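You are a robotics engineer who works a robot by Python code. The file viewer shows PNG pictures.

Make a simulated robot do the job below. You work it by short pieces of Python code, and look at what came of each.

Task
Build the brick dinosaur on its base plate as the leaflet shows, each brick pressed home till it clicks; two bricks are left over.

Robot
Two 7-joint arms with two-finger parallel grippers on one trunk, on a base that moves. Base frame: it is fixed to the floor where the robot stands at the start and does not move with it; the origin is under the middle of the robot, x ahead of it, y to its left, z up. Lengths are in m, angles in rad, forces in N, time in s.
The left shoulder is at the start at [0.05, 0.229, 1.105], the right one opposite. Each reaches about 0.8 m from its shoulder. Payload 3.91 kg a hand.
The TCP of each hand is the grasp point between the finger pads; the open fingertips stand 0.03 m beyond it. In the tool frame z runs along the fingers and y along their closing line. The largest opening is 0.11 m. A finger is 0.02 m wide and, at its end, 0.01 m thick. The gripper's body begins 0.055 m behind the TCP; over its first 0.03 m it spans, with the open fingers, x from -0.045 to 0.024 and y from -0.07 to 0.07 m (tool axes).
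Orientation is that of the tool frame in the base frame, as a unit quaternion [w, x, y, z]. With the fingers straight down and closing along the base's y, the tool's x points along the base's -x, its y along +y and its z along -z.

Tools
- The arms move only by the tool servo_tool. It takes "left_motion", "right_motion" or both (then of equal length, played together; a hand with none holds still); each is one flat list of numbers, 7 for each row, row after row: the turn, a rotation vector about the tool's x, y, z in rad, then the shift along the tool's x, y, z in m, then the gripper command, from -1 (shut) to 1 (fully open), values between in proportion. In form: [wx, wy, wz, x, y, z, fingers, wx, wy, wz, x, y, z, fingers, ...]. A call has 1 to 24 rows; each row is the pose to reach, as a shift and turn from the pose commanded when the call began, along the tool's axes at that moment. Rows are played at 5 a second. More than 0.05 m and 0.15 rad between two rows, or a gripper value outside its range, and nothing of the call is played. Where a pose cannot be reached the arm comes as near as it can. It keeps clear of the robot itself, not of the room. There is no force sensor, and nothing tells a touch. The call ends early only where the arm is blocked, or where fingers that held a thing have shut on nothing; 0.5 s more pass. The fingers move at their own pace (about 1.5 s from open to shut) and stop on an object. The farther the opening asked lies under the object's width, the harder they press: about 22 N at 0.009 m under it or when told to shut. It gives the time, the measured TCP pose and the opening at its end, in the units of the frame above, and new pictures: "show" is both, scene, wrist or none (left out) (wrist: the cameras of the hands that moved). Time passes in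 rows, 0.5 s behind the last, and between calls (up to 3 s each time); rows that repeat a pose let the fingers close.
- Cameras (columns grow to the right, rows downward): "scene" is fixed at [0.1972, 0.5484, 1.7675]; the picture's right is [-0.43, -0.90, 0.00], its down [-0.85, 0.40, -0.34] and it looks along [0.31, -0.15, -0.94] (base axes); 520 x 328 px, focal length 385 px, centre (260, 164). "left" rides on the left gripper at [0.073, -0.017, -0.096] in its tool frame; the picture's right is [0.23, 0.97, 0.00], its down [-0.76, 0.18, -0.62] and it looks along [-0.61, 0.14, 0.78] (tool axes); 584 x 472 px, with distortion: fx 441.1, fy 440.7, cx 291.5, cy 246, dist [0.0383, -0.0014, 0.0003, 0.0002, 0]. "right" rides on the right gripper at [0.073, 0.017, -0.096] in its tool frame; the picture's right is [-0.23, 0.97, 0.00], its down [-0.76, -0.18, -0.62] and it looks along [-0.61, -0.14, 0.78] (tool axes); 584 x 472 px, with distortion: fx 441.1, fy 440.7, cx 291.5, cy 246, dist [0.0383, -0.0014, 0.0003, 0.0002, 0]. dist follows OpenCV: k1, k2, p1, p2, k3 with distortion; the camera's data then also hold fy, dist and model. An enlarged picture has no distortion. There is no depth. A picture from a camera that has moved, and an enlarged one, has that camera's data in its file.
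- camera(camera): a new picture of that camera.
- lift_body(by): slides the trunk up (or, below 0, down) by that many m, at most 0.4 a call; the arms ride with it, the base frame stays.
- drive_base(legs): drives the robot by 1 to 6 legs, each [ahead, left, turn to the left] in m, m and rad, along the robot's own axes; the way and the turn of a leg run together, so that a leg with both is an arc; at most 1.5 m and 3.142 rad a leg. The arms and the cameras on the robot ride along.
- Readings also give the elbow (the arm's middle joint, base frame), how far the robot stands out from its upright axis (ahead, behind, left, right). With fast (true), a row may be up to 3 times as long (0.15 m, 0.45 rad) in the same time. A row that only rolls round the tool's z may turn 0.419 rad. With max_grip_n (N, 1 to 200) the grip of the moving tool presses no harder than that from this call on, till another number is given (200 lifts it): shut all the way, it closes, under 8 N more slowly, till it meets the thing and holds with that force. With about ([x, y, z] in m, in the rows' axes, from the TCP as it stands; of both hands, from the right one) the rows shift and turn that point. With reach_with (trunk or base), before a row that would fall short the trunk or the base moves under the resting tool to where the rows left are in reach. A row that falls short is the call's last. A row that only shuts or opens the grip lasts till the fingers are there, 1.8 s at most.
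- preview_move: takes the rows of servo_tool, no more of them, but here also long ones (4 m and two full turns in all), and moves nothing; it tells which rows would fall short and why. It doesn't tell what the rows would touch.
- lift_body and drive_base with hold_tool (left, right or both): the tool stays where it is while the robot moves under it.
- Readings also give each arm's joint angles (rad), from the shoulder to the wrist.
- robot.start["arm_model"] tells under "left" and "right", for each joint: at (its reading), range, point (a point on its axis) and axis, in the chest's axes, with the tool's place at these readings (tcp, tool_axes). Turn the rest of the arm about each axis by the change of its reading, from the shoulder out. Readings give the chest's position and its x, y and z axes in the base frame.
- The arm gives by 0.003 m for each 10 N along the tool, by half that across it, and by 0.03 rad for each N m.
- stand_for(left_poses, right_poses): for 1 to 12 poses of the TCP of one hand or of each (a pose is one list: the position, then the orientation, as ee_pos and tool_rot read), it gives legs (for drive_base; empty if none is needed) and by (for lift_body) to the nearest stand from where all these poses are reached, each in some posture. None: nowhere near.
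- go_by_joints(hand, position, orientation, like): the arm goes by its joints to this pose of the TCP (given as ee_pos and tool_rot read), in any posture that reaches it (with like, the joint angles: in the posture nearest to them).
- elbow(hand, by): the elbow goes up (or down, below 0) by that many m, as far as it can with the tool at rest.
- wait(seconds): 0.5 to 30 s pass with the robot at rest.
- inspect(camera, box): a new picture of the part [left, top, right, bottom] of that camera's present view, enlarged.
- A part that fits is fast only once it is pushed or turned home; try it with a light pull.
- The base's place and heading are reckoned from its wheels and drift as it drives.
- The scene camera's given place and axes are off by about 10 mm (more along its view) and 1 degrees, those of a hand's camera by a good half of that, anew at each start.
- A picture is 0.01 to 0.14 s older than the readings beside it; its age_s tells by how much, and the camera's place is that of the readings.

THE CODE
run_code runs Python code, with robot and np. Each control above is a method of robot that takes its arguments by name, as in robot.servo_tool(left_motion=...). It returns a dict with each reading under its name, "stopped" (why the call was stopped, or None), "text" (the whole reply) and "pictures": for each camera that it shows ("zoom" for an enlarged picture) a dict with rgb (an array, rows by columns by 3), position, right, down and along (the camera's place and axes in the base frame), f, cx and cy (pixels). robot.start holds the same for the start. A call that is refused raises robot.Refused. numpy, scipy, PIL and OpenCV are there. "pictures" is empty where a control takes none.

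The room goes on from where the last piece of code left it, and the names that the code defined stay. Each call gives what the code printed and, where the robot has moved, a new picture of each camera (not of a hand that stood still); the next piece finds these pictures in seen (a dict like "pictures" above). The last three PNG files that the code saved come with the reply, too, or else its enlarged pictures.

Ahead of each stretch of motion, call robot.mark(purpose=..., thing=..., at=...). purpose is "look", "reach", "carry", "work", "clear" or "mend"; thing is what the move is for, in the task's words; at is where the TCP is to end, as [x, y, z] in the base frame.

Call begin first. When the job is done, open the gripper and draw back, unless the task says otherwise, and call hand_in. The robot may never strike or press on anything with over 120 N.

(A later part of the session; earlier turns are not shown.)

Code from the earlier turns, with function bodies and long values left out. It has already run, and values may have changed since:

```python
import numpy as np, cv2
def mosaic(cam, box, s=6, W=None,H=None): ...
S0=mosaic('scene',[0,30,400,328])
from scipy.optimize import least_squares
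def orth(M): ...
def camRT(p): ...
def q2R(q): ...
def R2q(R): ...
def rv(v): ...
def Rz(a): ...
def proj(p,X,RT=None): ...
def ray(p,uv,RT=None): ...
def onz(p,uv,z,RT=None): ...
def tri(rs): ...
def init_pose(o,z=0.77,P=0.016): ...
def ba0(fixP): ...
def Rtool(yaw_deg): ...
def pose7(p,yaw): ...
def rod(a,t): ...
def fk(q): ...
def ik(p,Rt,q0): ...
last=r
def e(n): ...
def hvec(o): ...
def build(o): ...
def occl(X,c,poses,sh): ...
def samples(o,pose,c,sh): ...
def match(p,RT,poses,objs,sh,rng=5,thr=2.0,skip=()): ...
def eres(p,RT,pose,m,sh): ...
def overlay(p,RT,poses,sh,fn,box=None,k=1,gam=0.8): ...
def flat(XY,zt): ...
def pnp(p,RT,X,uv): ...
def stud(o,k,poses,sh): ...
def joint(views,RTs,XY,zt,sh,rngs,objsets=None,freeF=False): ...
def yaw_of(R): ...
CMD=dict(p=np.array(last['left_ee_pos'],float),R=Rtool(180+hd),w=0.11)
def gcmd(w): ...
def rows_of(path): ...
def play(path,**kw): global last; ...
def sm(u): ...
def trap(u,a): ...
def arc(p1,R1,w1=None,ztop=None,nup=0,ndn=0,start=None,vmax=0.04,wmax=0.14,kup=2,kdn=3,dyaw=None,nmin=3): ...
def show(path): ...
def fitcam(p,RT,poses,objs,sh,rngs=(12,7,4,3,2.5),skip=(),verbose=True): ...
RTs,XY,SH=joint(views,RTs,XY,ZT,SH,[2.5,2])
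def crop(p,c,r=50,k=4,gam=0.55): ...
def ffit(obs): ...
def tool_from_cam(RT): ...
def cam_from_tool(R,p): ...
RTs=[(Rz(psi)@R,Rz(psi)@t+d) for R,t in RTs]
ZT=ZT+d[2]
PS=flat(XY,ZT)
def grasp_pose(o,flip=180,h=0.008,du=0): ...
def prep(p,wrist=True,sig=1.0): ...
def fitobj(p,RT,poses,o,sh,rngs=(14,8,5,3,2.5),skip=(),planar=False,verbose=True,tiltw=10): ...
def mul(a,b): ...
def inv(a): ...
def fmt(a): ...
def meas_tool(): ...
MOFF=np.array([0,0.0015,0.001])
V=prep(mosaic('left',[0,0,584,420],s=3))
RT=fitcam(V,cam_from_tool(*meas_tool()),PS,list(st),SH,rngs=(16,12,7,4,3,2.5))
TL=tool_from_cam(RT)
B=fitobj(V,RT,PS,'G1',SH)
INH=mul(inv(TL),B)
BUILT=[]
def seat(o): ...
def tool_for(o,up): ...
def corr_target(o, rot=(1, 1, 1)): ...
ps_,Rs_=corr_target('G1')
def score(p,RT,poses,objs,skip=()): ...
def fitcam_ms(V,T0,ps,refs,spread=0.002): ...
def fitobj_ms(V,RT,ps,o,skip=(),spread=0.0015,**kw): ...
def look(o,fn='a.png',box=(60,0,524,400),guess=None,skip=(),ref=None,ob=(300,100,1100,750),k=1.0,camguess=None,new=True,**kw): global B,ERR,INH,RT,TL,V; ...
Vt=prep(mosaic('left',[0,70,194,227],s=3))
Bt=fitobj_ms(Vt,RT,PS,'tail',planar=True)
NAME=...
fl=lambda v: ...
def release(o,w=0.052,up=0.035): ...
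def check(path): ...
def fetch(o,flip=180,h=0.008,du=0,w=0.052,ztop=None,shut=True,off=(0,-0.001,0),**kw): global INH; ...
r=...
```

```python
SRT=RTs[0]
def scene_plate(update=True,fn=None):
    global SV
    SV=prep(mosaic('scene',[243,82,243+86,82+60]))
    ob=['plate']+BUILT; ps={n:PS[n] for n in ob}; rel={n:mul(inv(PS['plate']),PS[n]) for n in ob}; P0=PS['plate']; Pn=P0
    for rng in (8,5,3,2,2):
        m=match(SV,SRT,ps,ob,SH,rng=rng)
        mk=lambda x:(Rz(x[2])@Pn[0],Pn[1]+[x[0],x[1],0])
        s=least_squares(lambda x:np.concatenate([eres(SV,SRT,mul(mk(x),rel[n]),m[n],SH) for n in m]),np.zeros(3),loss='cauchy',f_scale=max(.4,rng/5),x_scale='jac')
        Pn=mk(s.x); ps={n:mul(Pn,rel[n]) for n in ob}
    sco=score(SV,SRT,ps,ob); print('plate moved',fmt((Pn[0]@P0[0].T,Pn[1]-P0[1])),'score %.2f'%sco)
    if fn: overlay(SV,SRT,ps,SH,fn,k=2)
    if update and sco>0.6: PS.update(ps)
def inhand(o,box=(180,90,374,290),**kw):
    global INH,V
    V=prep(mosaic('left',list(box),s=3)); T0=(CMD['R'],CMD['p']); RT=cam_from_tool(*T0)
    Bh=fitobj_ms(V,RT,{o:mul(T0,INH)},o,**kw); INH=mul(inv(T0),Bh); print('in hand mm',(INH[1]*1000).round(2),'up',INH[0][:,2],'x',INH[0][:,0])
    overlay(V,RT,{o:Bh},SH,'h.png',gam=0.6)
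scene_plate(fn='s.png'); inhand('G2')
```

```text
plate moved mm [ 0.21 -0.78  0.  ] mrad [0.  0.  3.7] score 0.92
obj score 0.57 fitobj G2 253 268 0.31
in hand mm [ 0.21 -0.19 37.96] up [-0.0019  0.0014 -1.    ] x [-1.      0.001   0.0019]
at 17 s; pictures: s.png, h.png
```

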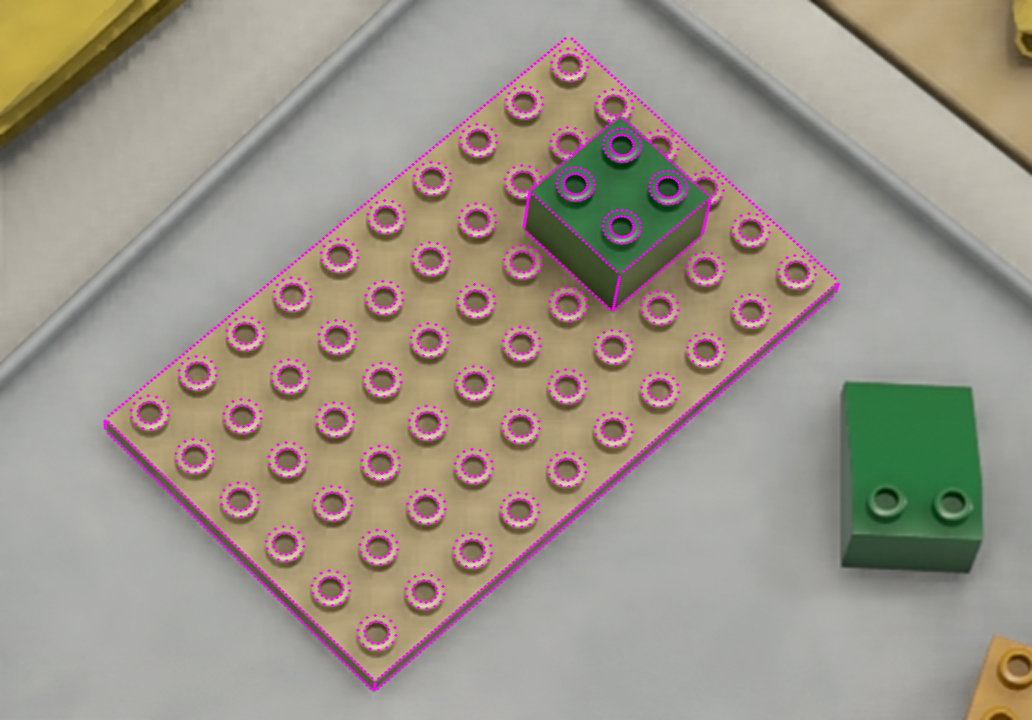

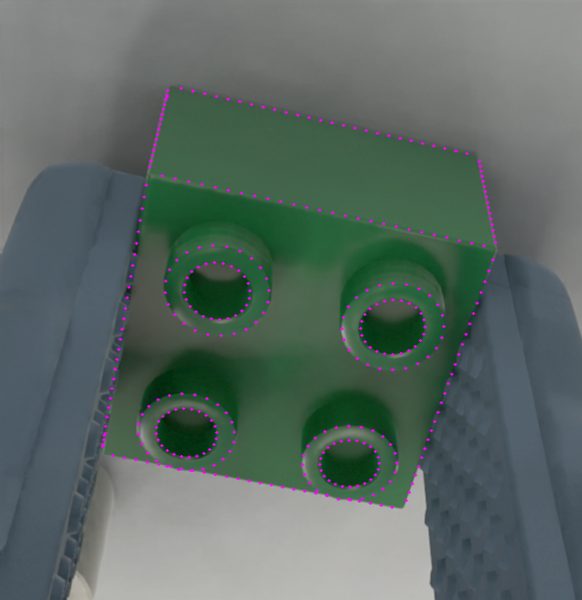

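```python
OFFP=np.array([-0.0002,-0.0016,0.0005])
def carry(o,ztop=None,up=0.009,**kw):
    p,R=tool_for(o,up); p=p+OFFP
    path=arc(p,R,ztop=ztop if ztop else max(CMD['p'][2]+0.045,p[2]+0.025),**dict(dict(nup=2,ndn=1,kup=2,kdn=2),**kw)); print(len(path),'rows'); check(path)
    robot.mark(purpose='carry',thing=NAME[o],at=fl(p-[0,0,up])); return play(path)
r=carry('G2',nup=1)
look('G2')
```

```text
14 rows
t 20.6 stopped None cmd [0.6366 0.2651 0.8185] meas-cmd mm [ 1.4 -0.7  0.1] rot mrad [4. 2. 2.] w 0.0305 q [0.618, 1.052, -0.613, 1.695, 1.164, -1.689, -0.518] chest [0.0955, 0.0316, 1.1048]
cam score 0.69 fitcam {'plate': (821, 841, 0.48), 'G1': (345, 352, 0.33)}
tool-cmd mm [-0.38  0.48  0.52] mrad [3.9 0.7 4.5]  tool-meas [-1.8  1.2  0.4]
obj score 0.63 fitobj G2 294 308 0.41
in hand mm [ 0.04 -0.19 38.22] up [-0.0019  0.0034 -1.    ] x [-1.     -0.0014  0.0019]
brick vs seat mm [ 0.9  -0.89  9.75] mrad [-1.3  3.9  2.1]
at 21 s; pictures: scene, left, a.png
```

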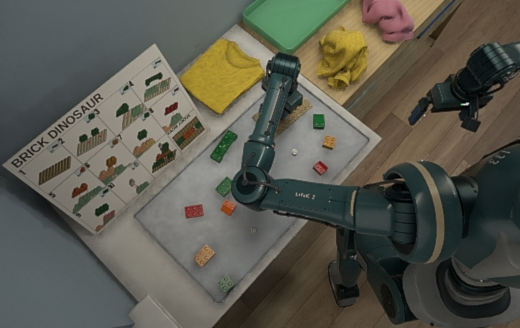

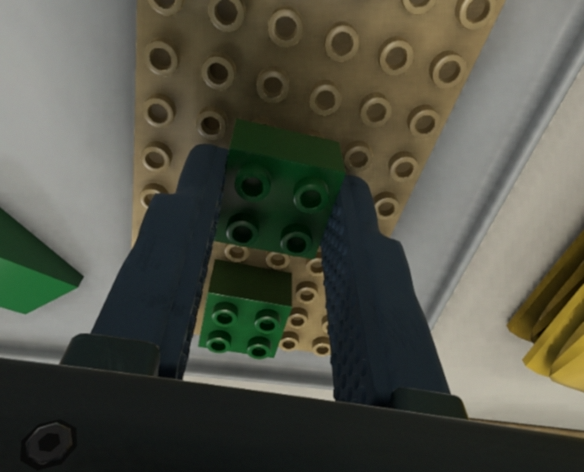

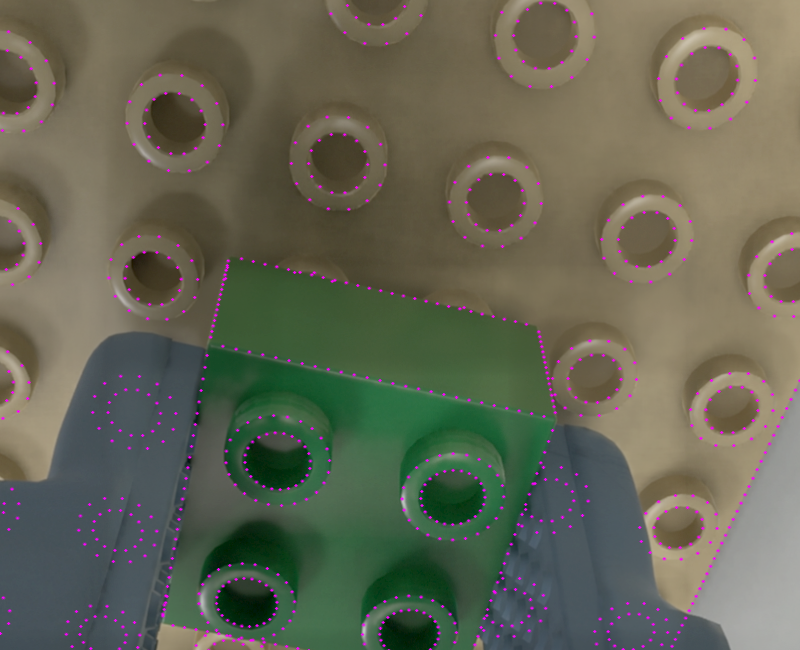

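```python
def press(o,depth=0.006,rot=(1,1,1)):
    global ps_,Rs_
    ps_,Rs_=corr_target(o,np.array(rot)); z0=ERR[1][2]
    robot.mark(purpose='work',thing=NAME[o]+', press home',at=fl(ps_))
    zs=[max(z0-0.002,0.006),0.0055,0.0035,0.001]+list(np.linspace(0.001,-depth,int(np.ceil((depth+0.001)/0.003))+1)[1:])
    z_before=last['left_ee_pos'][2]
    r=play([(ps_+[0,0,z],Rs_,0.0) for z in zs]); print('left above seat by readings mm',round((z0-(z_before-r['left_ee_pos'][2]))*1000,1)); return r
def pull(o,up=0.0015):
    robot.mark(purpose='work',thing=NAME[o]+', light pull',at=fl(ps_+[0,0,up]))
    return play([(ps_+[0,0,z],Rs_,0.0) for z in (-0.002,up)])
r=press('G2'); look('G2')
if abs(ERR[1][2])<0.0007: r=pull('G2'); look('G2')
```

```text
t 22.2 stopped None cmd [0.6371 0.2664 0.8027] meas-cmd mm [ 0.3 -1.5  6.1] rot mrad [-1. -4.  1.] w 0.0305 q [0.595, 1.051, -0.614, 1.681, 1.154, -1.651, -0.532] chest [0.0949, 0.0298, 1.1052]
left above seat by readings mm -0.0
cam score 0.69 fitcam {'plate': (833, 873, 0.47), 'G1': (347, 349, 0.35)}
tool-cmd mm [-0.55  0.59  6.58] mrad [-0.2 -6.4  6.8]  tool-meas [-0.9  2.1  0.5]
obj score 0.63 fitobj G2 297 307 0.47
in hand mm [ 0.09 -0.29 38.13] up [-0.0022  0.0052 -1.    ] x [-1.      0.0005  0.0022]
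brick vs seat mm [ 0.02 -0.01  0.15] mrad [ 3.5 -5.8  4.2]
t 23.1 stopped None cmd [0.6371 0.2664 0.8102] meas-cmd mm [ 0.4 -0.9  0.1] rot mrad [ 3. -2.  4.] w 0.0305 q [0.595, 1.056, -0.613, 1.691, 1.155, -1.658, -0.524] chest [0.0967, 0.0309, 1.1051]
cam score 0.69 fitcam {'plate': (839, 871, 0.48), 'G1': (346, 348, 0.35)}
tool-cmd mm [-0.51  0.57 -1.02] mrad [ 0.  -5.2  6.7]  tool-meas [-1.   1.5 -1.1]
obj score 0.63 fitobj G2 299 306 0.49
in hand mm [ 0.11 -0.3  38.09] up [-0.0023  0.0062 -1.    ] x [-1.      0.0005  0.0023]
brick vs seat mm [ 0.01 -0.03  0.09] mrad [ 1.6 -5.1  4. ]
at 23 s; pictures: scene, left, a.png
```

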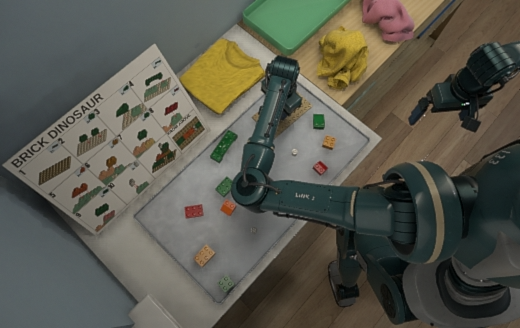

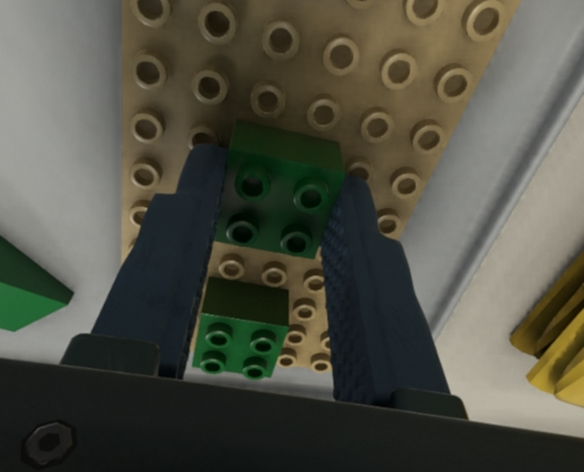

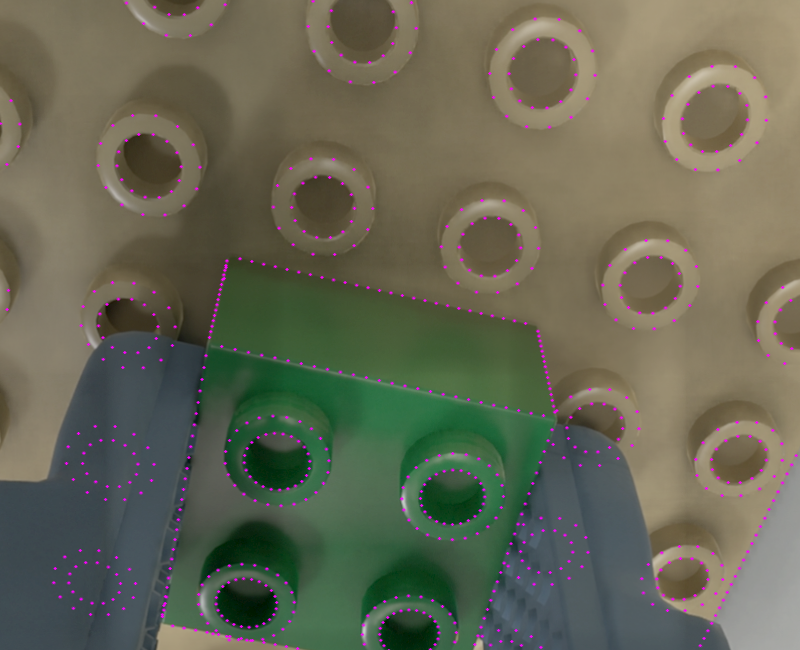

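```python
r=release('G2')
if not r['stopped']:
    r=fetch('tail',flip=0,h=0.007,du=0.0015)
    inhand('tail',box=(180,50,374,310))
```

```text
t 24.6 stopped None cmd [0.6371 0.2664 0.8437] meas-cmd mm [0.1 0.1 0.8] rot mrad [ 2. -3.  3.] w 0.0516 q [0.651, 1.072, -0.588, 1.721, 1.194, -1.738, -0.511] chest [0.0966, 0.0309, 1.1052]
12 rows
t 27.8 stopped None cmd [0.5672 0.1689 0.8016] meas-cmd mm [-0.1 -1.6 -0.3] rot mrad [-0. -2. -2.] w 0.0305 q [0.635, 0.942, -0.78, 1.948, 1.094, -1.714, 0.609] chest [0.0966, 0.0309, 1.1052]
obj score 0.60 fitobj tail 189 225 0.27
in hand mm [-0.96 -0.26 37.52] up [-0.003  0.005 -1.   ] x [ 1.     -0.0012 -0.003 ]
at 28 s; pictures: scene, left, h.png
```

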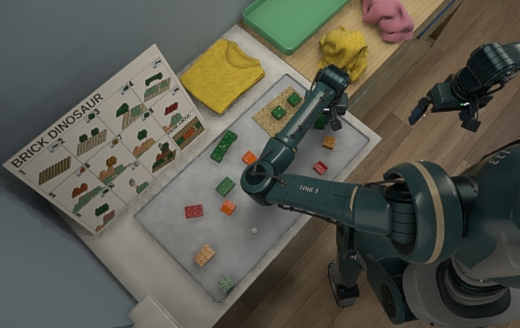

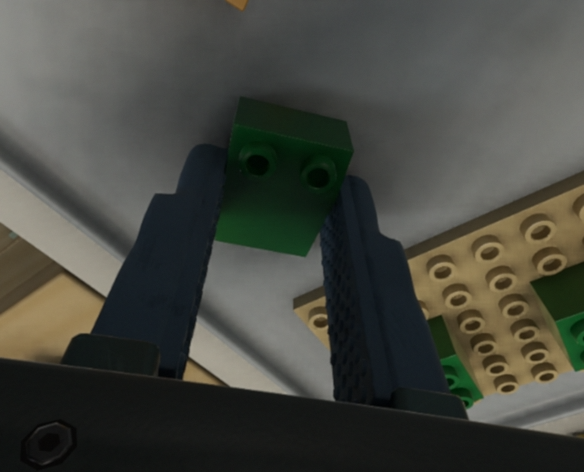

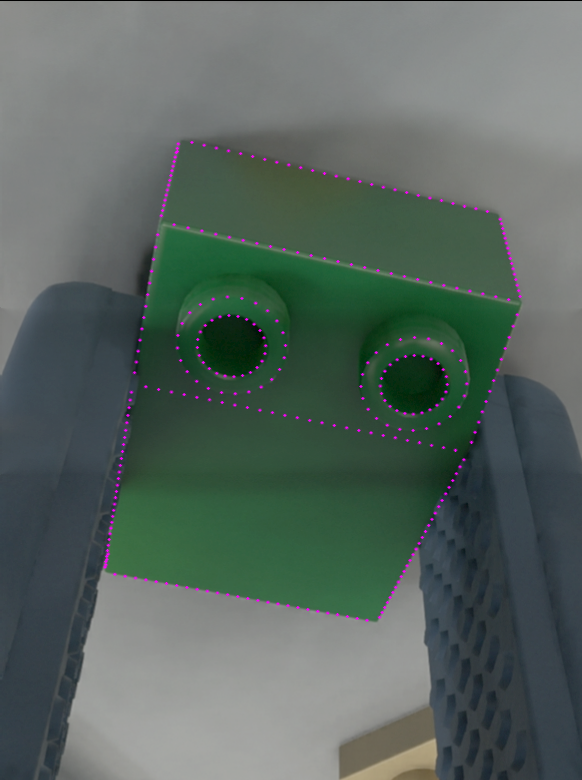

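```python
scene_plate()
OFFP=np.array([0.0,-0.0005,0.0])+PS['plate'][0]@[-0.0015,0,0]
r=carry('tail',up=0.025,ztop=0.850,nup=1,ndn=1)
look('tail',ob=None,k=0.8)
```

```text
plate moved mm [-0.31  0.84  0.  ] mrad [0.  0.  0.5] score 0.84
22 rows
t 32.6 stopped None cmd [0.6233 0.3054 0.8335] meas-cmd mm [-1.3 -1.5 -1.6] rot mrad [-5. -1. -4.] w 0.0305 q [0.417, 1.094, -0.347, 1.742, 1.161, -1.752, 2.531] chest [0.0956, 0.0322, 1.1057]
cam score 0.61 fitcam {'plate': (538, 543, 0.44), 'G2': (228, 230, 0.42)}
tool-cmd mm [-0.83  0.01  0.27] mrad [ 4.2  5.2 -1. ]  tool-meas [0.4 1.6 1.9]
obj score 0.64 fitobj tail 230 256 0.32
in hand mm [-1.06 -0.19 37.69] up [-0.0022  0.004  -1.    ] x [ 1.     -0.     -0.0022]
brick vs seat mm [-1.62 -1.15 25.11] mrad [-4.6  6.5 -2.2]
at 33 s; pictures: scene, left, a.png
```

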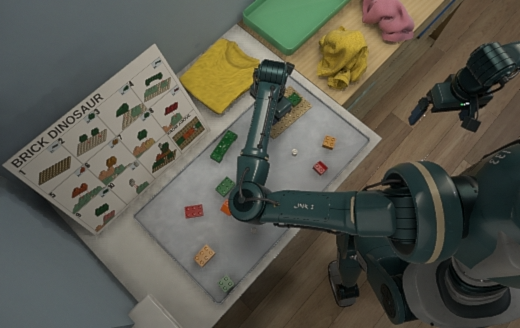

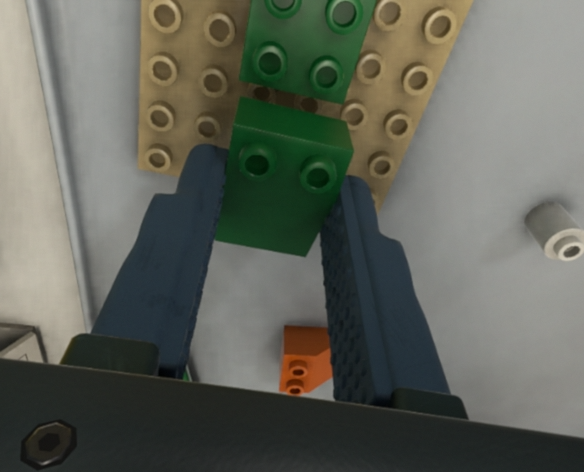

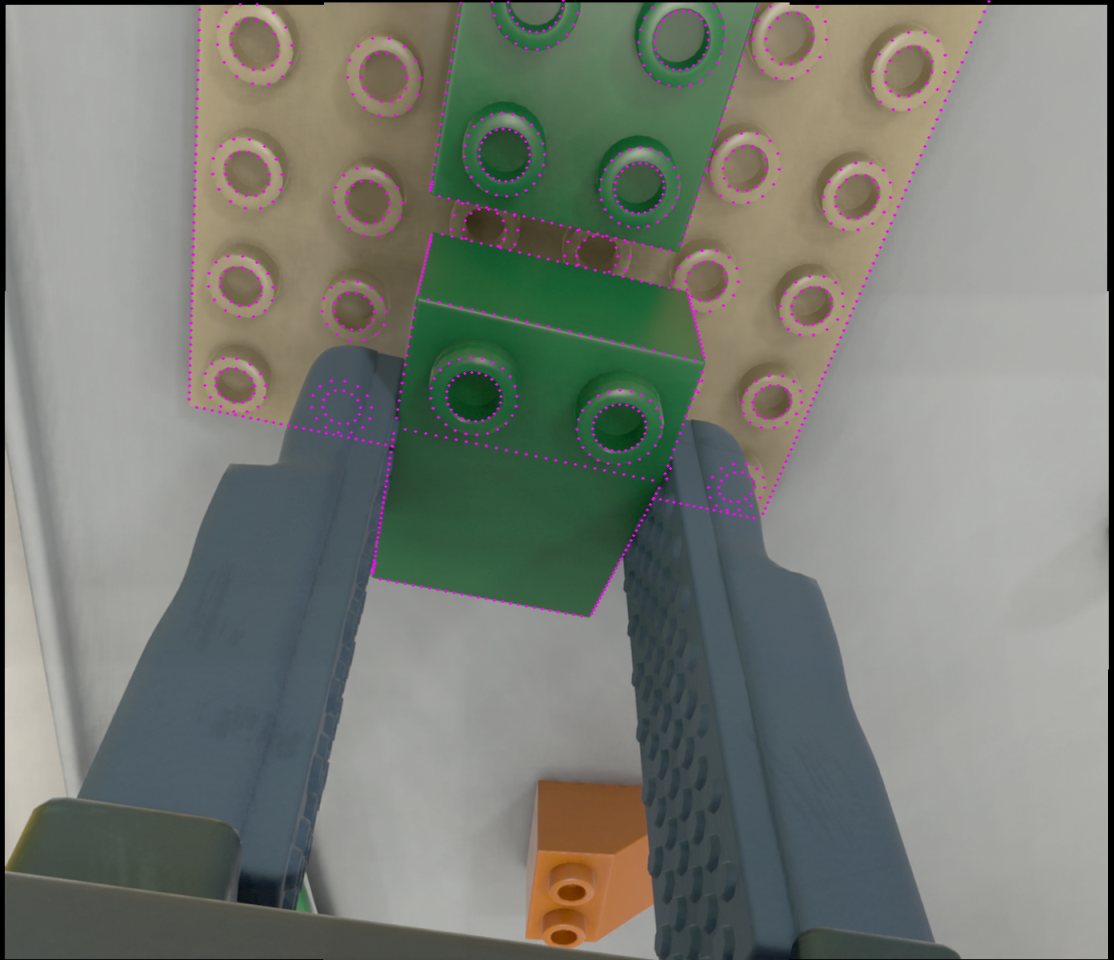

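```python
def lower(o,side=(0,0),rot=(.5,.5,1),zend=0.002):
    global ps_,Rs_
    ps_,Rs_=corr_target(o,np.array(rot)); z0=ERR[1][2]; sv=PS['plate'][0]@np.r_[side,0]
    zs=[(z0-0.003,1),((z0+0.008)/2,1),(0.010,.6),(0.007,0),(0.005,0),(zend,0)] if z0>0.016 else [(max(z0-0.002,0.006),0),(0.0052,0),(zend,0)]
    return play([(ps_+[0,0,z]+k*sv,Rs_,0.0) for z,k in zs])
r=lower('tail',side=(-0.0012,0)); look('tail',ob=(300,50,1100,750))
```

```text
t 34.1 stopped None cmd [0.6248 0.3044 0.8104] meas-cmd mm [ 0.1 -0.2  1.5] rot mrad [-1.  1. -1.] w 0.0305 q [0.396, 1.07, -0.363, 1.71, 1.126, -1.707, 2.519] chest [0.0951, 0.032, 1.1058]
cam score 0.63 fitcam {'plate': (469, 490, 0.42), 'G2': (282, 293, 0.34)}
tool-cmd mm [0.13 0.43 2.47] mrad [5.5 5.1 0.7]  tool-meas [-0.   0.6  1. ]
obj score 0.63 fitobj tail 192 220 0.28
in hand mm [-1.26 -0.13 37.96] up [ 0.      0.0037 -1.    ] x [ 1.     -0.0007  0.    ]
brick vs seat mm [-0.34  1.    3.94] mrad [-2.   6.6  2.4]
at 34 s; pictures: scene, left, a.png
```

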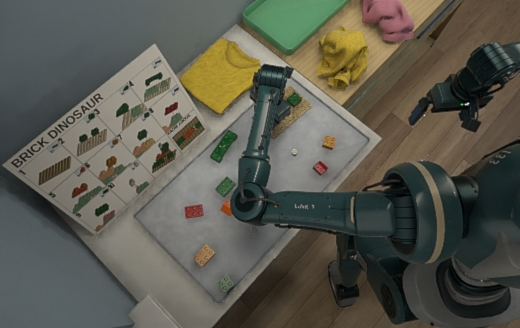

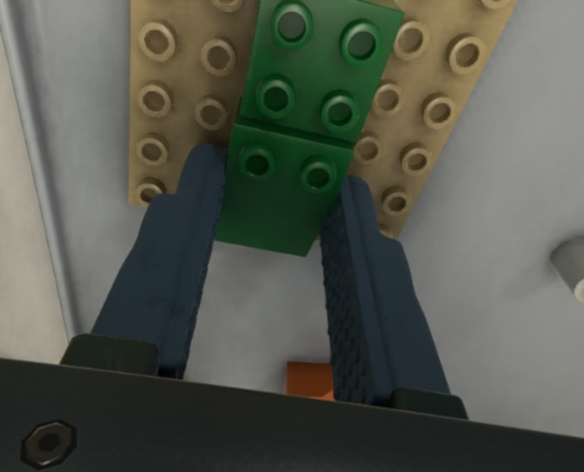

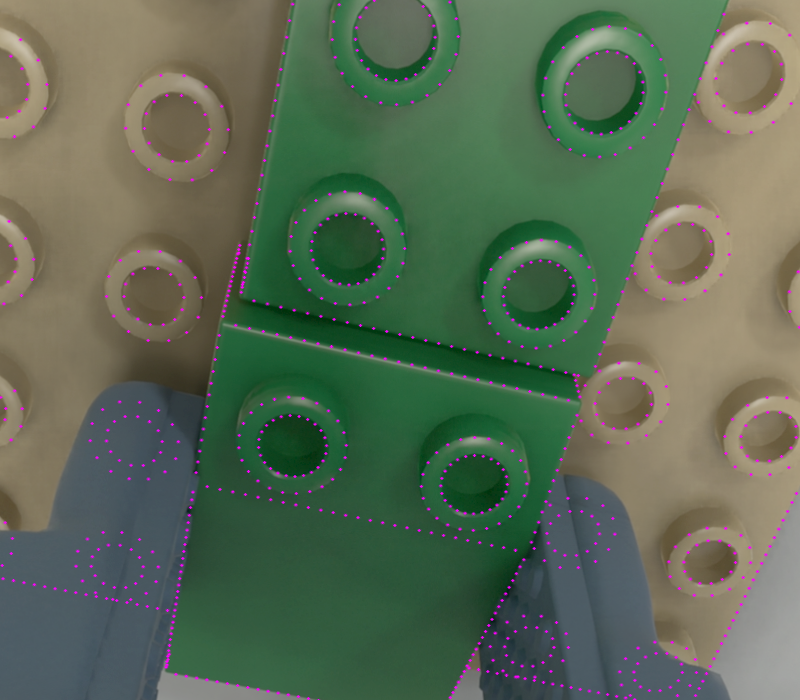

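```python
def recentre():
    global ps_
    ps_=ps_-PS['plate'][0]@np.r_[ERR[1][:2],0]
def push(o,depth,pre=()):
    robot.mark(purpose='work',thing=NAME[o]+', press home',at=fl(ps_))
    z0=pre[-1] if len(pre) else CMD['p'][2]-ps_[2]
    zs=list(pre)+list(np.linspace(z0,-depth,int(np.ceil((depth+z0)/0.003))+1)[1:])
    return play([(ps_+[0,0,z],Rs_,0.0) for z in zs])
recentre(); r=push('tail',0.008,pre=(0.005,0.004)); look('tail',ob=(300,50,1100,750))
```

```text
t 35.8 stopped None cmd [0.6239 0.3037 0.8004] meas-cmd mm [-0.6 -0.7  7.3] rot mrad [ 1. -2. -1.] w 0.0305 q [0.384, 1.066, -0.365, 1.71, 1.119, -1.696, 2.519] chest [0.0942, 0.0304, 1.1049]
cam score 0.64 fitcam {'plate': (473, 487, 0.44), 'G2': (284, 294, 0.33)}
tool-cmd mm [-0.02  0.6   8.74] mrad [ 6.7  2.8 -1.3]  tool-meas [0.6 1.3 1.5]
obj score 0.60 fitobj tail 179 205 0.32
in hand mm [-1.12 -0.19 37.75] up [-0.0014  0.0053 -1.    ] x [ 1.     -0.0005 -0.0014]
brick vs seat mm [-0.07  0.07  0.41] mrad [2.1 5.7 0.3]
at 36 s; pictures: scene, left, a.png
```

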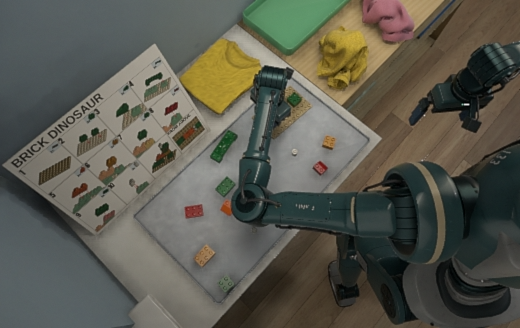

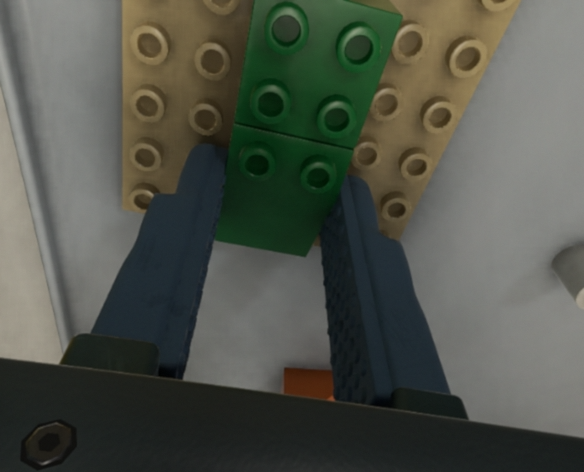

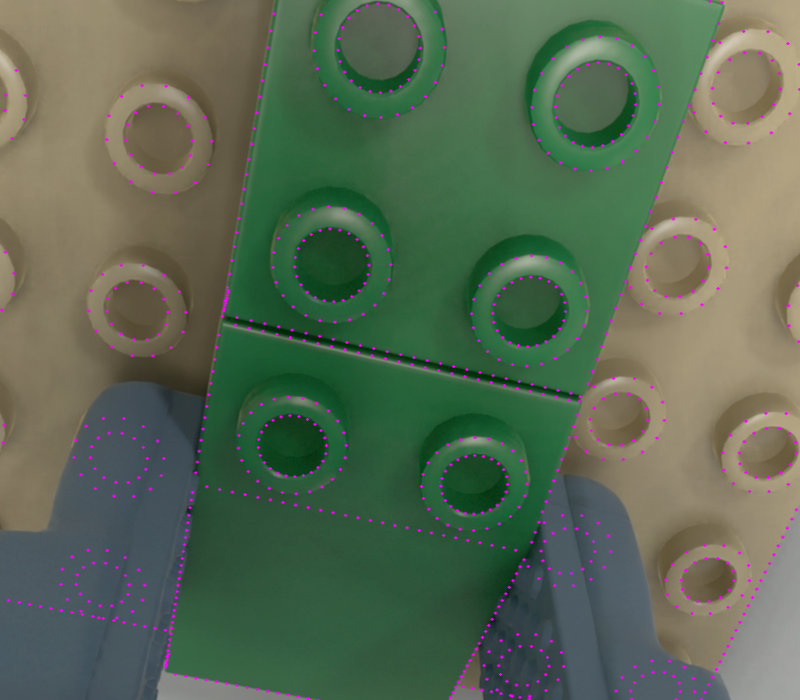

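```python
r=pull('tail',up=0.002); look('tail',ob=(300,50,1100,750))
# leaflet geometry for the arch grip
k=2400/2218
br=onz(S0,np.array([1168,562])*k,ZT-.002,SRT); bl=onz(S0,np.array([535,1142])*k,ZT-.002,SRT); ex=(bl-br)/np.linalg.norm(bl-br)
t_,d_=ray(S0,np.array([858,75])*k,SRT); tr=t_+d_*((br-t_)@ex)/(d_@ex)
nL=np.cross(ex,tr-br); nL/=np.linalg.norm(nL); nL*=np.sign(-nL[0]); print(br,bl,tr,nL)
p,R=grasp_pose('arch',0)
for q in ([0,-.04,.03],[0,-.06,-.03],[-.045,-.07,-.055],[.024,-.07,-.055],[-.045,-.1,-.085],[.024,-.1,-.085],[.11,-.05,-.09]): print(q,(p+R@q),((p+R@q)-br)@nL)
a=onz(S0,np.array([740,1035])*k,ZT+.005,SRT); b=onz(S0,np.array([1250,540])*k,ZT+.005,SRT); print(a,b)
```

```text
t 36.5 stopped None cmd [0.6239 0.3037 0.8104] meas-cmd mm [ 0.5  0.2 -1.4] rot mrad [ 2.  2. -1.] w 0.0305 q [0.387, 1.07, -0.361, 1.717, 1.124, -1.703, 2.524] chest [0.0965, 0.0314, 1.1056]
cam score 0.64 fitcam {'plate': (475, 493, 0.44), 'G2': (287, 295, 0.34)}
tool-cmd mm [-0.02  0.61 -1.69] mrad [ 6.3  3.4 -1.2]  tool-meas [-0.5  0.4 -0.3]
obj score 0.60 fitobj tail 178 204 0.31
in hand mm [-1.13 -0.2  37.76] up [-0.0012  0.0053 -1.    ] x [ 1.     -0.0005 -0.0012]
brick vs seat mm [-0.09  0.06 -0.04] mrad [1.4 5.7 0.3]
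[0.6708 0.4691 0.7626] [0.512  0.8553 0.7626] [0.8061 0.5247 1.0309] [-0.812  -0.3337  0.4788]
[0, -0.04, 0.03] [0.6392 0.4756 0.7726] 0.028205743612992516
[0, -0.06, -0.03] [0.6558 0.4869 0.8326] 0.03975794843217417
[-0.045, -0.07, -0.055] [0.6387 0.5297 0.8576] 0.051327248777246405
[0.024, -0.07, -0.055] [0.6775 0.4727 0.8576] 0.03877338402576661
[-0.045, -0.1, -0.085] [0.6634 0.5466 0.8876] 0.03992629404630205
[0.024, -0.1, -0.085] [0.7023 0.4896 0.8876] 0.027372429294822264
[0.11, -0.05, -0.09] [0.7095 0.3904 0.8926] 0.05706233138733572
[0.5192 0.7498 0.7696] [0.6617 0.4258 0.7696]
at 36 s; pictures: scene, a.png
```

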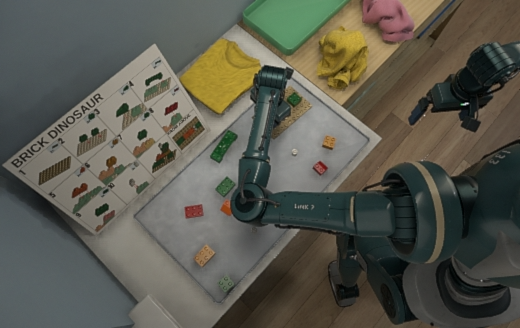

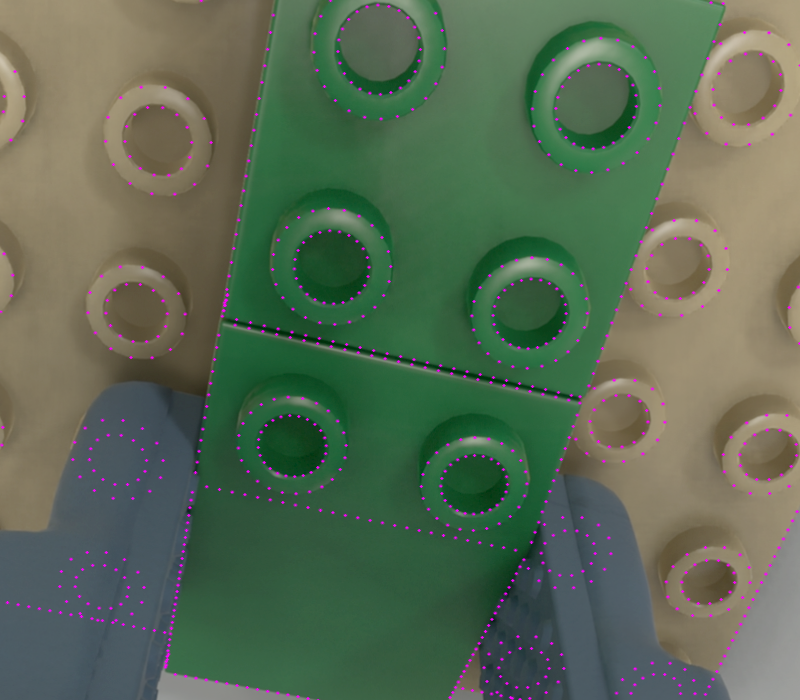

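```python
r=release('tail',w=0.046)
if not r['stopped']:
    r=fetch('arch',flip=0,h=0.009,w=0.046,off=(0,-0.0005,0))
    inhand('arch',box=(160,0,420,380)); scene_plate(fn='s.png')
```

```text
t 38.1 stopped None cmd [0.6239 0.3037 0.8434] meas-cmd mm [0.2 0.8 1.1] rot mrad [ 2. -1. -1.] w 0.0455 q [0.438, 1.093, -0.335, 1.749, 1.166, -1.784, 2.538] chest [0.0964, 0.0314, 1.1058]
10 rows
t 40.9 stopped None cmd [0.6062 0.4525 0.8036] meas-cmd mm [ 1.8  0.1 -0.9] rot mrad [ 3. -4. -6.] w 0.0304 q [-0.201, 1.321, 0.103, 1.559, 1.323, -1.466, 2.449] chest [0.0964, 0.0314, 1.1059]
obj score 0.60 fitobj arch 630 685 0.4
in hand mm [ 0.66 -0.03 39.82] up [-0.0011 -0.0051 -1.    ] x [ 1.     -0.0015 -0.0011]
plate moved mm [-0.18  0.27  0.  ] mrad [0.  0.  2.1] score 0.88
at 41 s; pictures: scene, left, h.png, s.png
```

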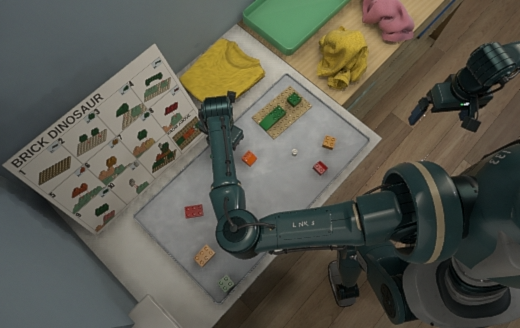

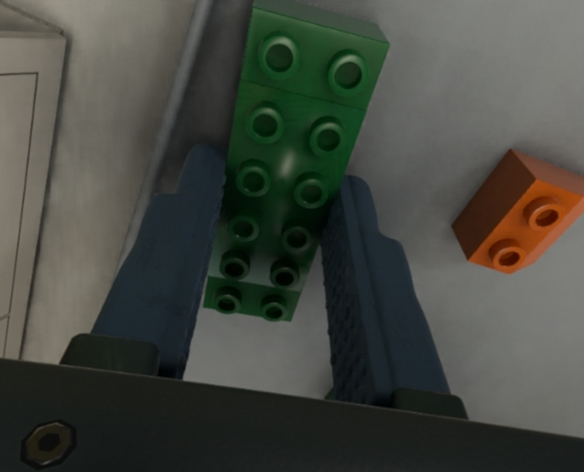

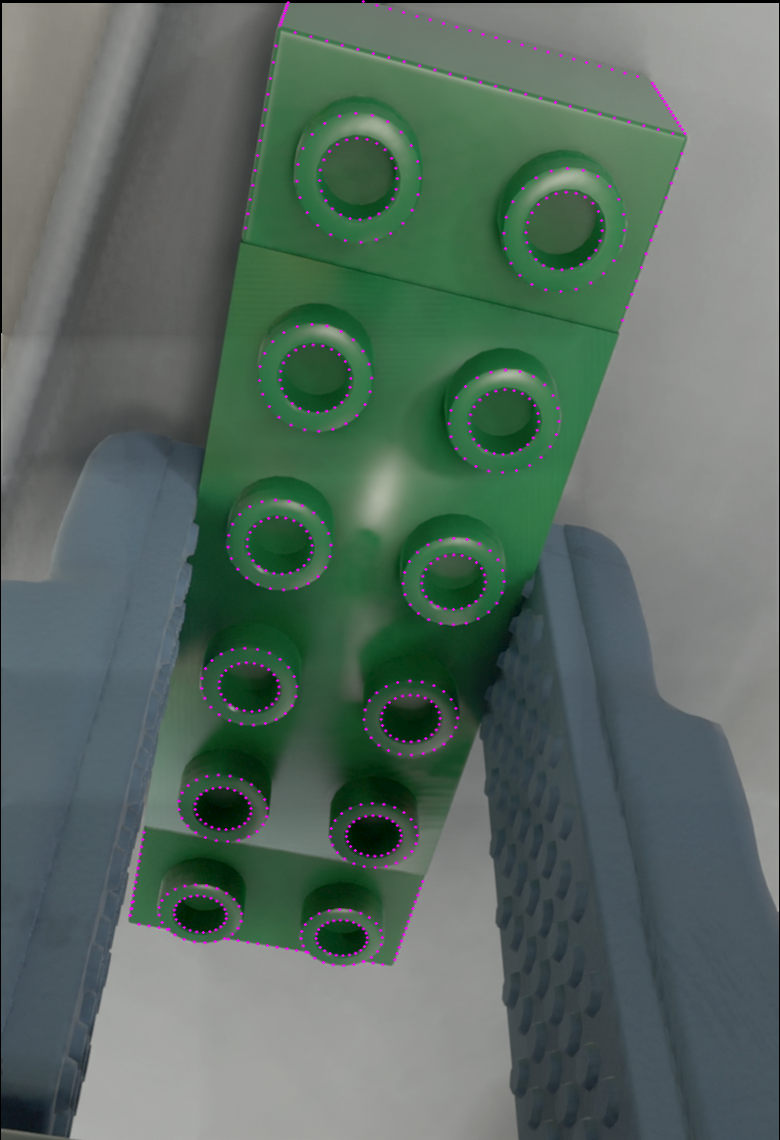

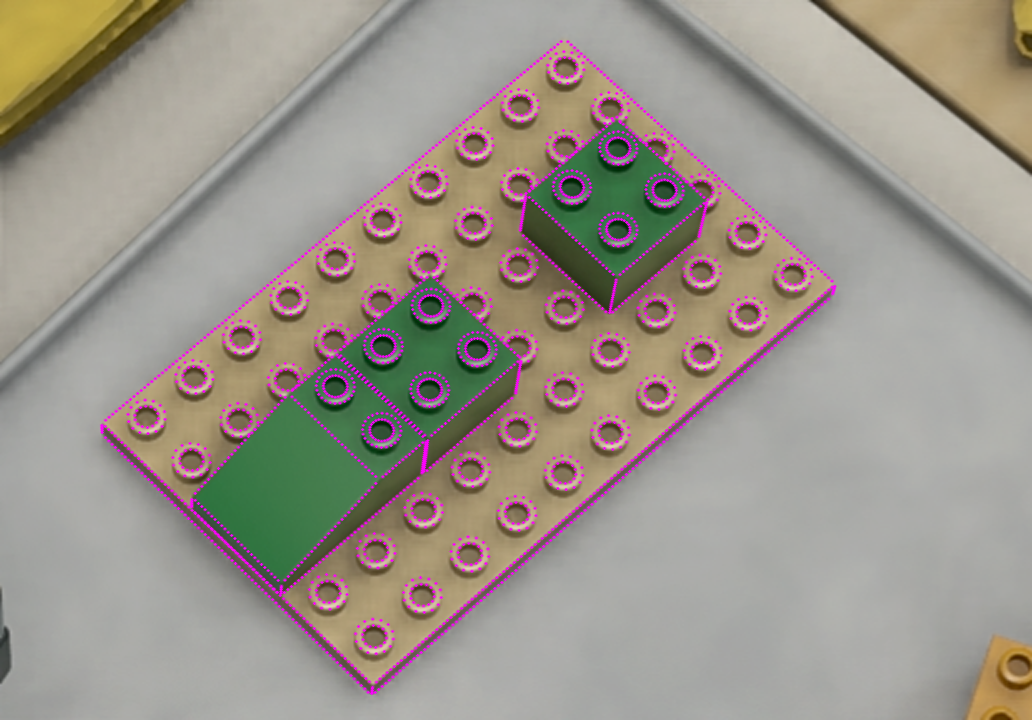

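```python
print(last['left_elbow'])
OFFP=np.array([0.0,-0.0005,0.0])
r=carry('arch',up=0.010,ztop=0.858)
print(last['left_elbow'])
look('arch',ob=None,k=0.8)
```

```text
[0.3154, 0.5163, 1.0279]
11 rows
t 43.5 stopped None cmd [0.646  0.2377 0.84  ] meas-cmd mm [ 2.6 -2.4  0.2] rot mrad [ 1. -1.  4.] w 0.0304 q [0.637, 0.899, -0.487, 1.677, 1.051, -1.859, 2.621] chest [0.0964, 0.0314, 1.1053]
[0.4163, 0.414, 0.952]
cam score 0.64 fitcam {'plate': (514, 587, 0.29), 'G1': (15, 15, 0.13), 'tail': (24, 42, 0.18)}
tool-cmd mm [0.17 0.45 2.09] mrad [0.3 4.6 6.2]  tool-meas [-2.4  2.8  1.9]
obj score 0.69 fitobj arch 691 704 0.38
in hand mm [ 0.95 -0.14 39.59] up [-0.0041 -0.0019 -1.    ] x [ 1.     -0.0015 -0.0041]
brick vs seat mm [ 0.32  0.09 12.32] mrad [-1.1 -1.1  6.2]
at 44 s; pictures: scene, left, a.png
```

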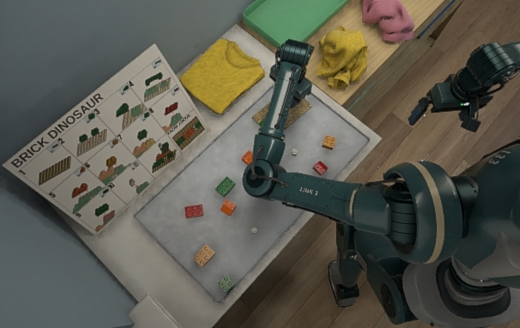

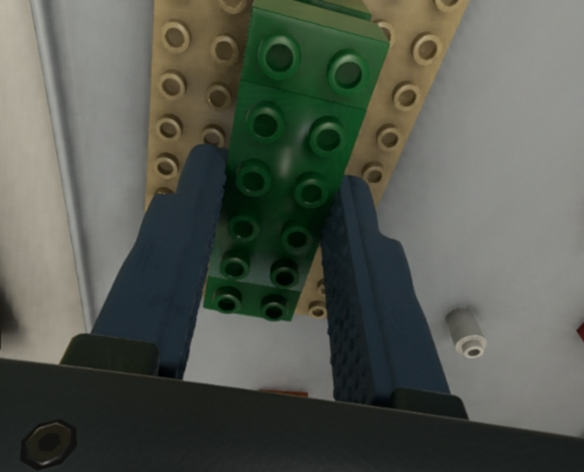

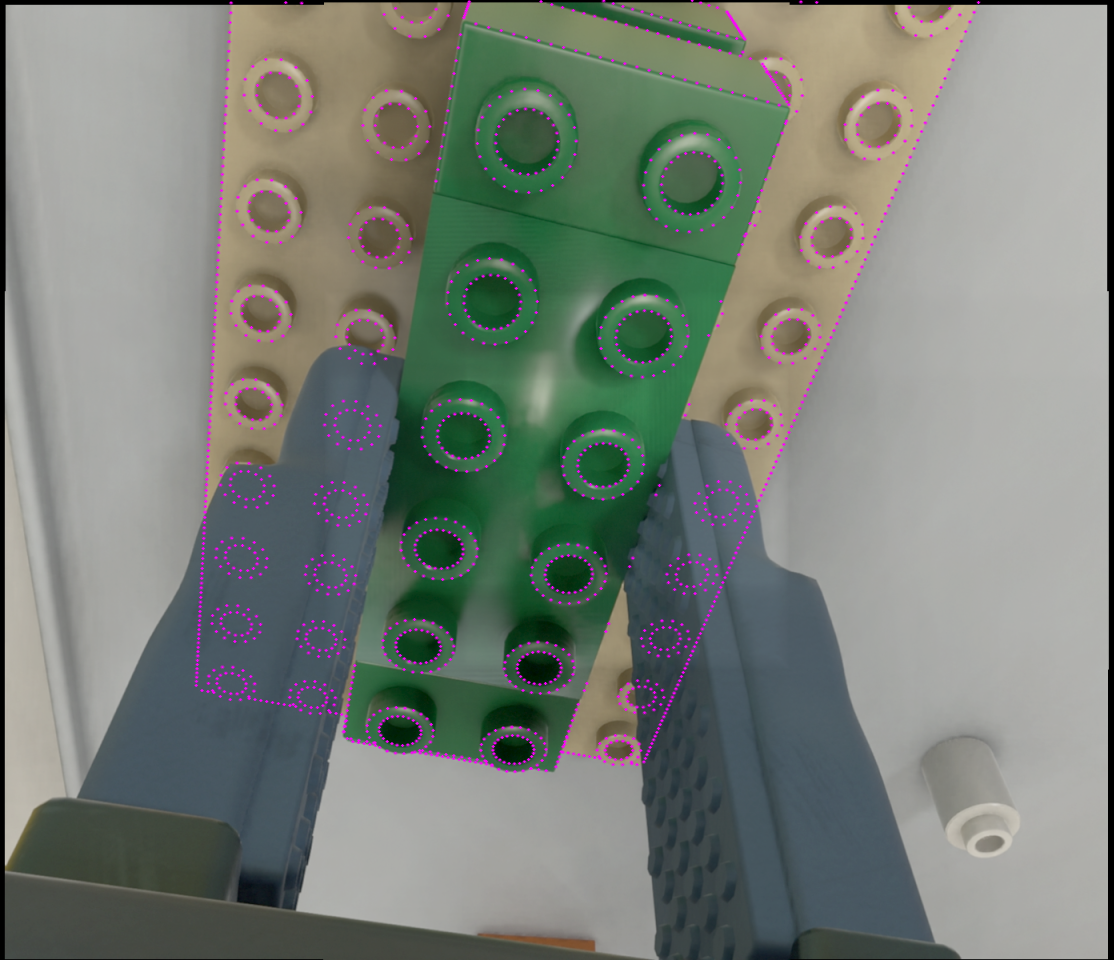

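```python
r=lower('arch',zend=0.003); look('arch',ob=(250,0,1150,1000),k=0.8)
if np.abs(ERR[1][:2]).max()<0.0006:
    r=push('arch',0.007); look('arch',ob=(250,0,1150,1000),k=0.8)
```

```text
t 44.3 stopped None cmd [0.6458 0.2379 0.8307] meas-cmd mm [ 0.2 -1.   2.8] rot mrad [-0.  3.  0.] w 0.0304 q [0.625, 0.897, -0.49, 1.667, 1.042, -1.84, 2.606] chest [0.096, 0.0313, 1.1054]
cam score 0.72 fitcam {'plate': (540, 553, 0.28), 'G1': (30, 32, 0.41), 'tail': (53, 53, 0.22)}
tool-cmd mm [0.66 1.01 3.41] mrad [-0.1  4.3  3. ]  tool-meas [0.5 2.  0.6]
obj score 0.69 fitobj arch 692 705 0.38
in hand mm [ 0.95 -0.14 39.58] up [-0.0037 -0.0019 -1.    ] x [ 1.     -0.0014 -0.0037]
brick vs seat mm [-0.36  0.65  4.33] mrad [-0.4 -0.7 -3.3]
at 44 s; pictures: scene, left, a.png
```

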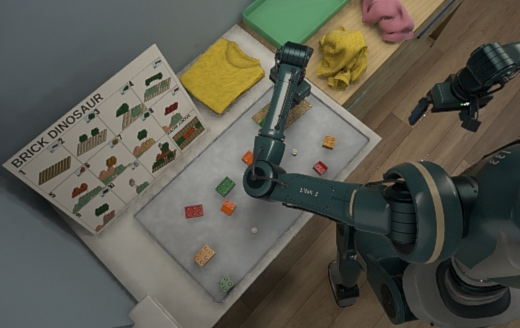

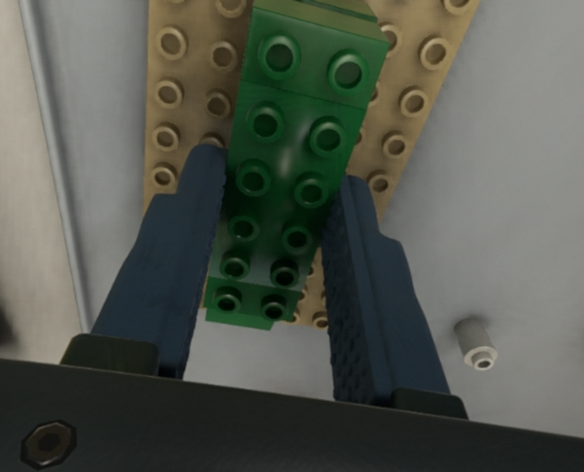

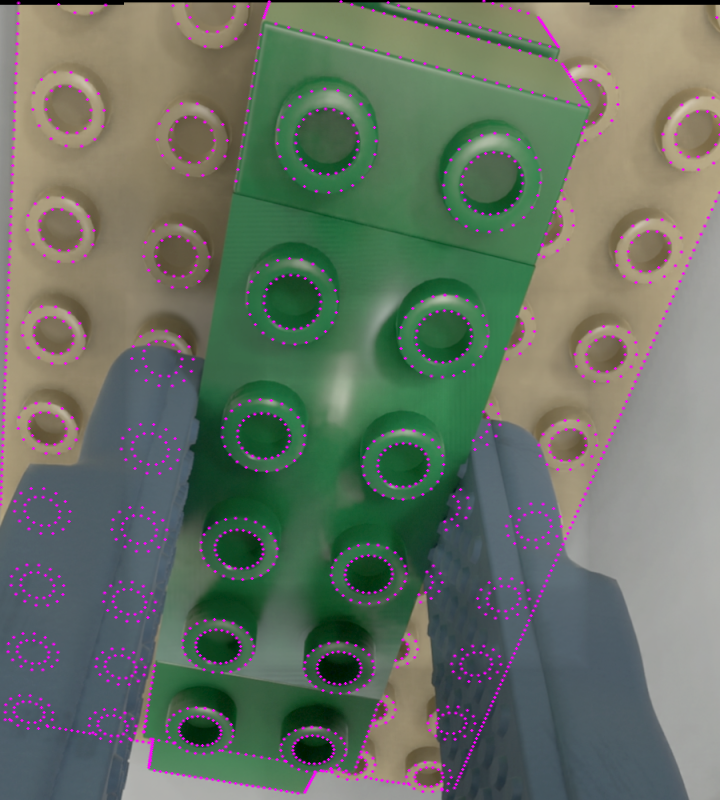

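```python
recentre(); Rs_=Rz(0.002)@Rs_
r=push('arch',0.007,pre=(0.0035,0.003)); look('arch',ob=(250,0,1150,1000),k=0.8)
```

```text
t 45.7 stopped None cmd [0.6453 0.2374 0.8207] meas-cmd mm [ 1.7 -0.6  8.9] rot mrad [-2. -4. -2.] w 0.0304 q [0.613, 0.895, -0.489, 1.667, 1.035, -1.826, 2.604] chest [0.0935, 0.0305, 1.1051]
cam score 0.70 fitcam {'plate': (574, 610, 0.29), 'G1': (19, 23, 0.2), 'tail': (69, 69, 0.21)}
tool-cmd mm [0.48 0.92 9.29] mrad [-1.6 -1.4  4.4]  tool-meas [-1.2  1.5  0.4]
obj score 0.66 fitobj arch 689 704 0.37
in hand mm [ 0.85 -0.12 39.64] up [-0.0016 -0.0026 -1.    ] x [ 1.     -0.0014 -0.0016]
brick vs seat mm [ 0.06 -0.02  0.15] mrad [ 3.9 -1.9  0.1]
at 46 s; pictures: scene, left, a.png
```

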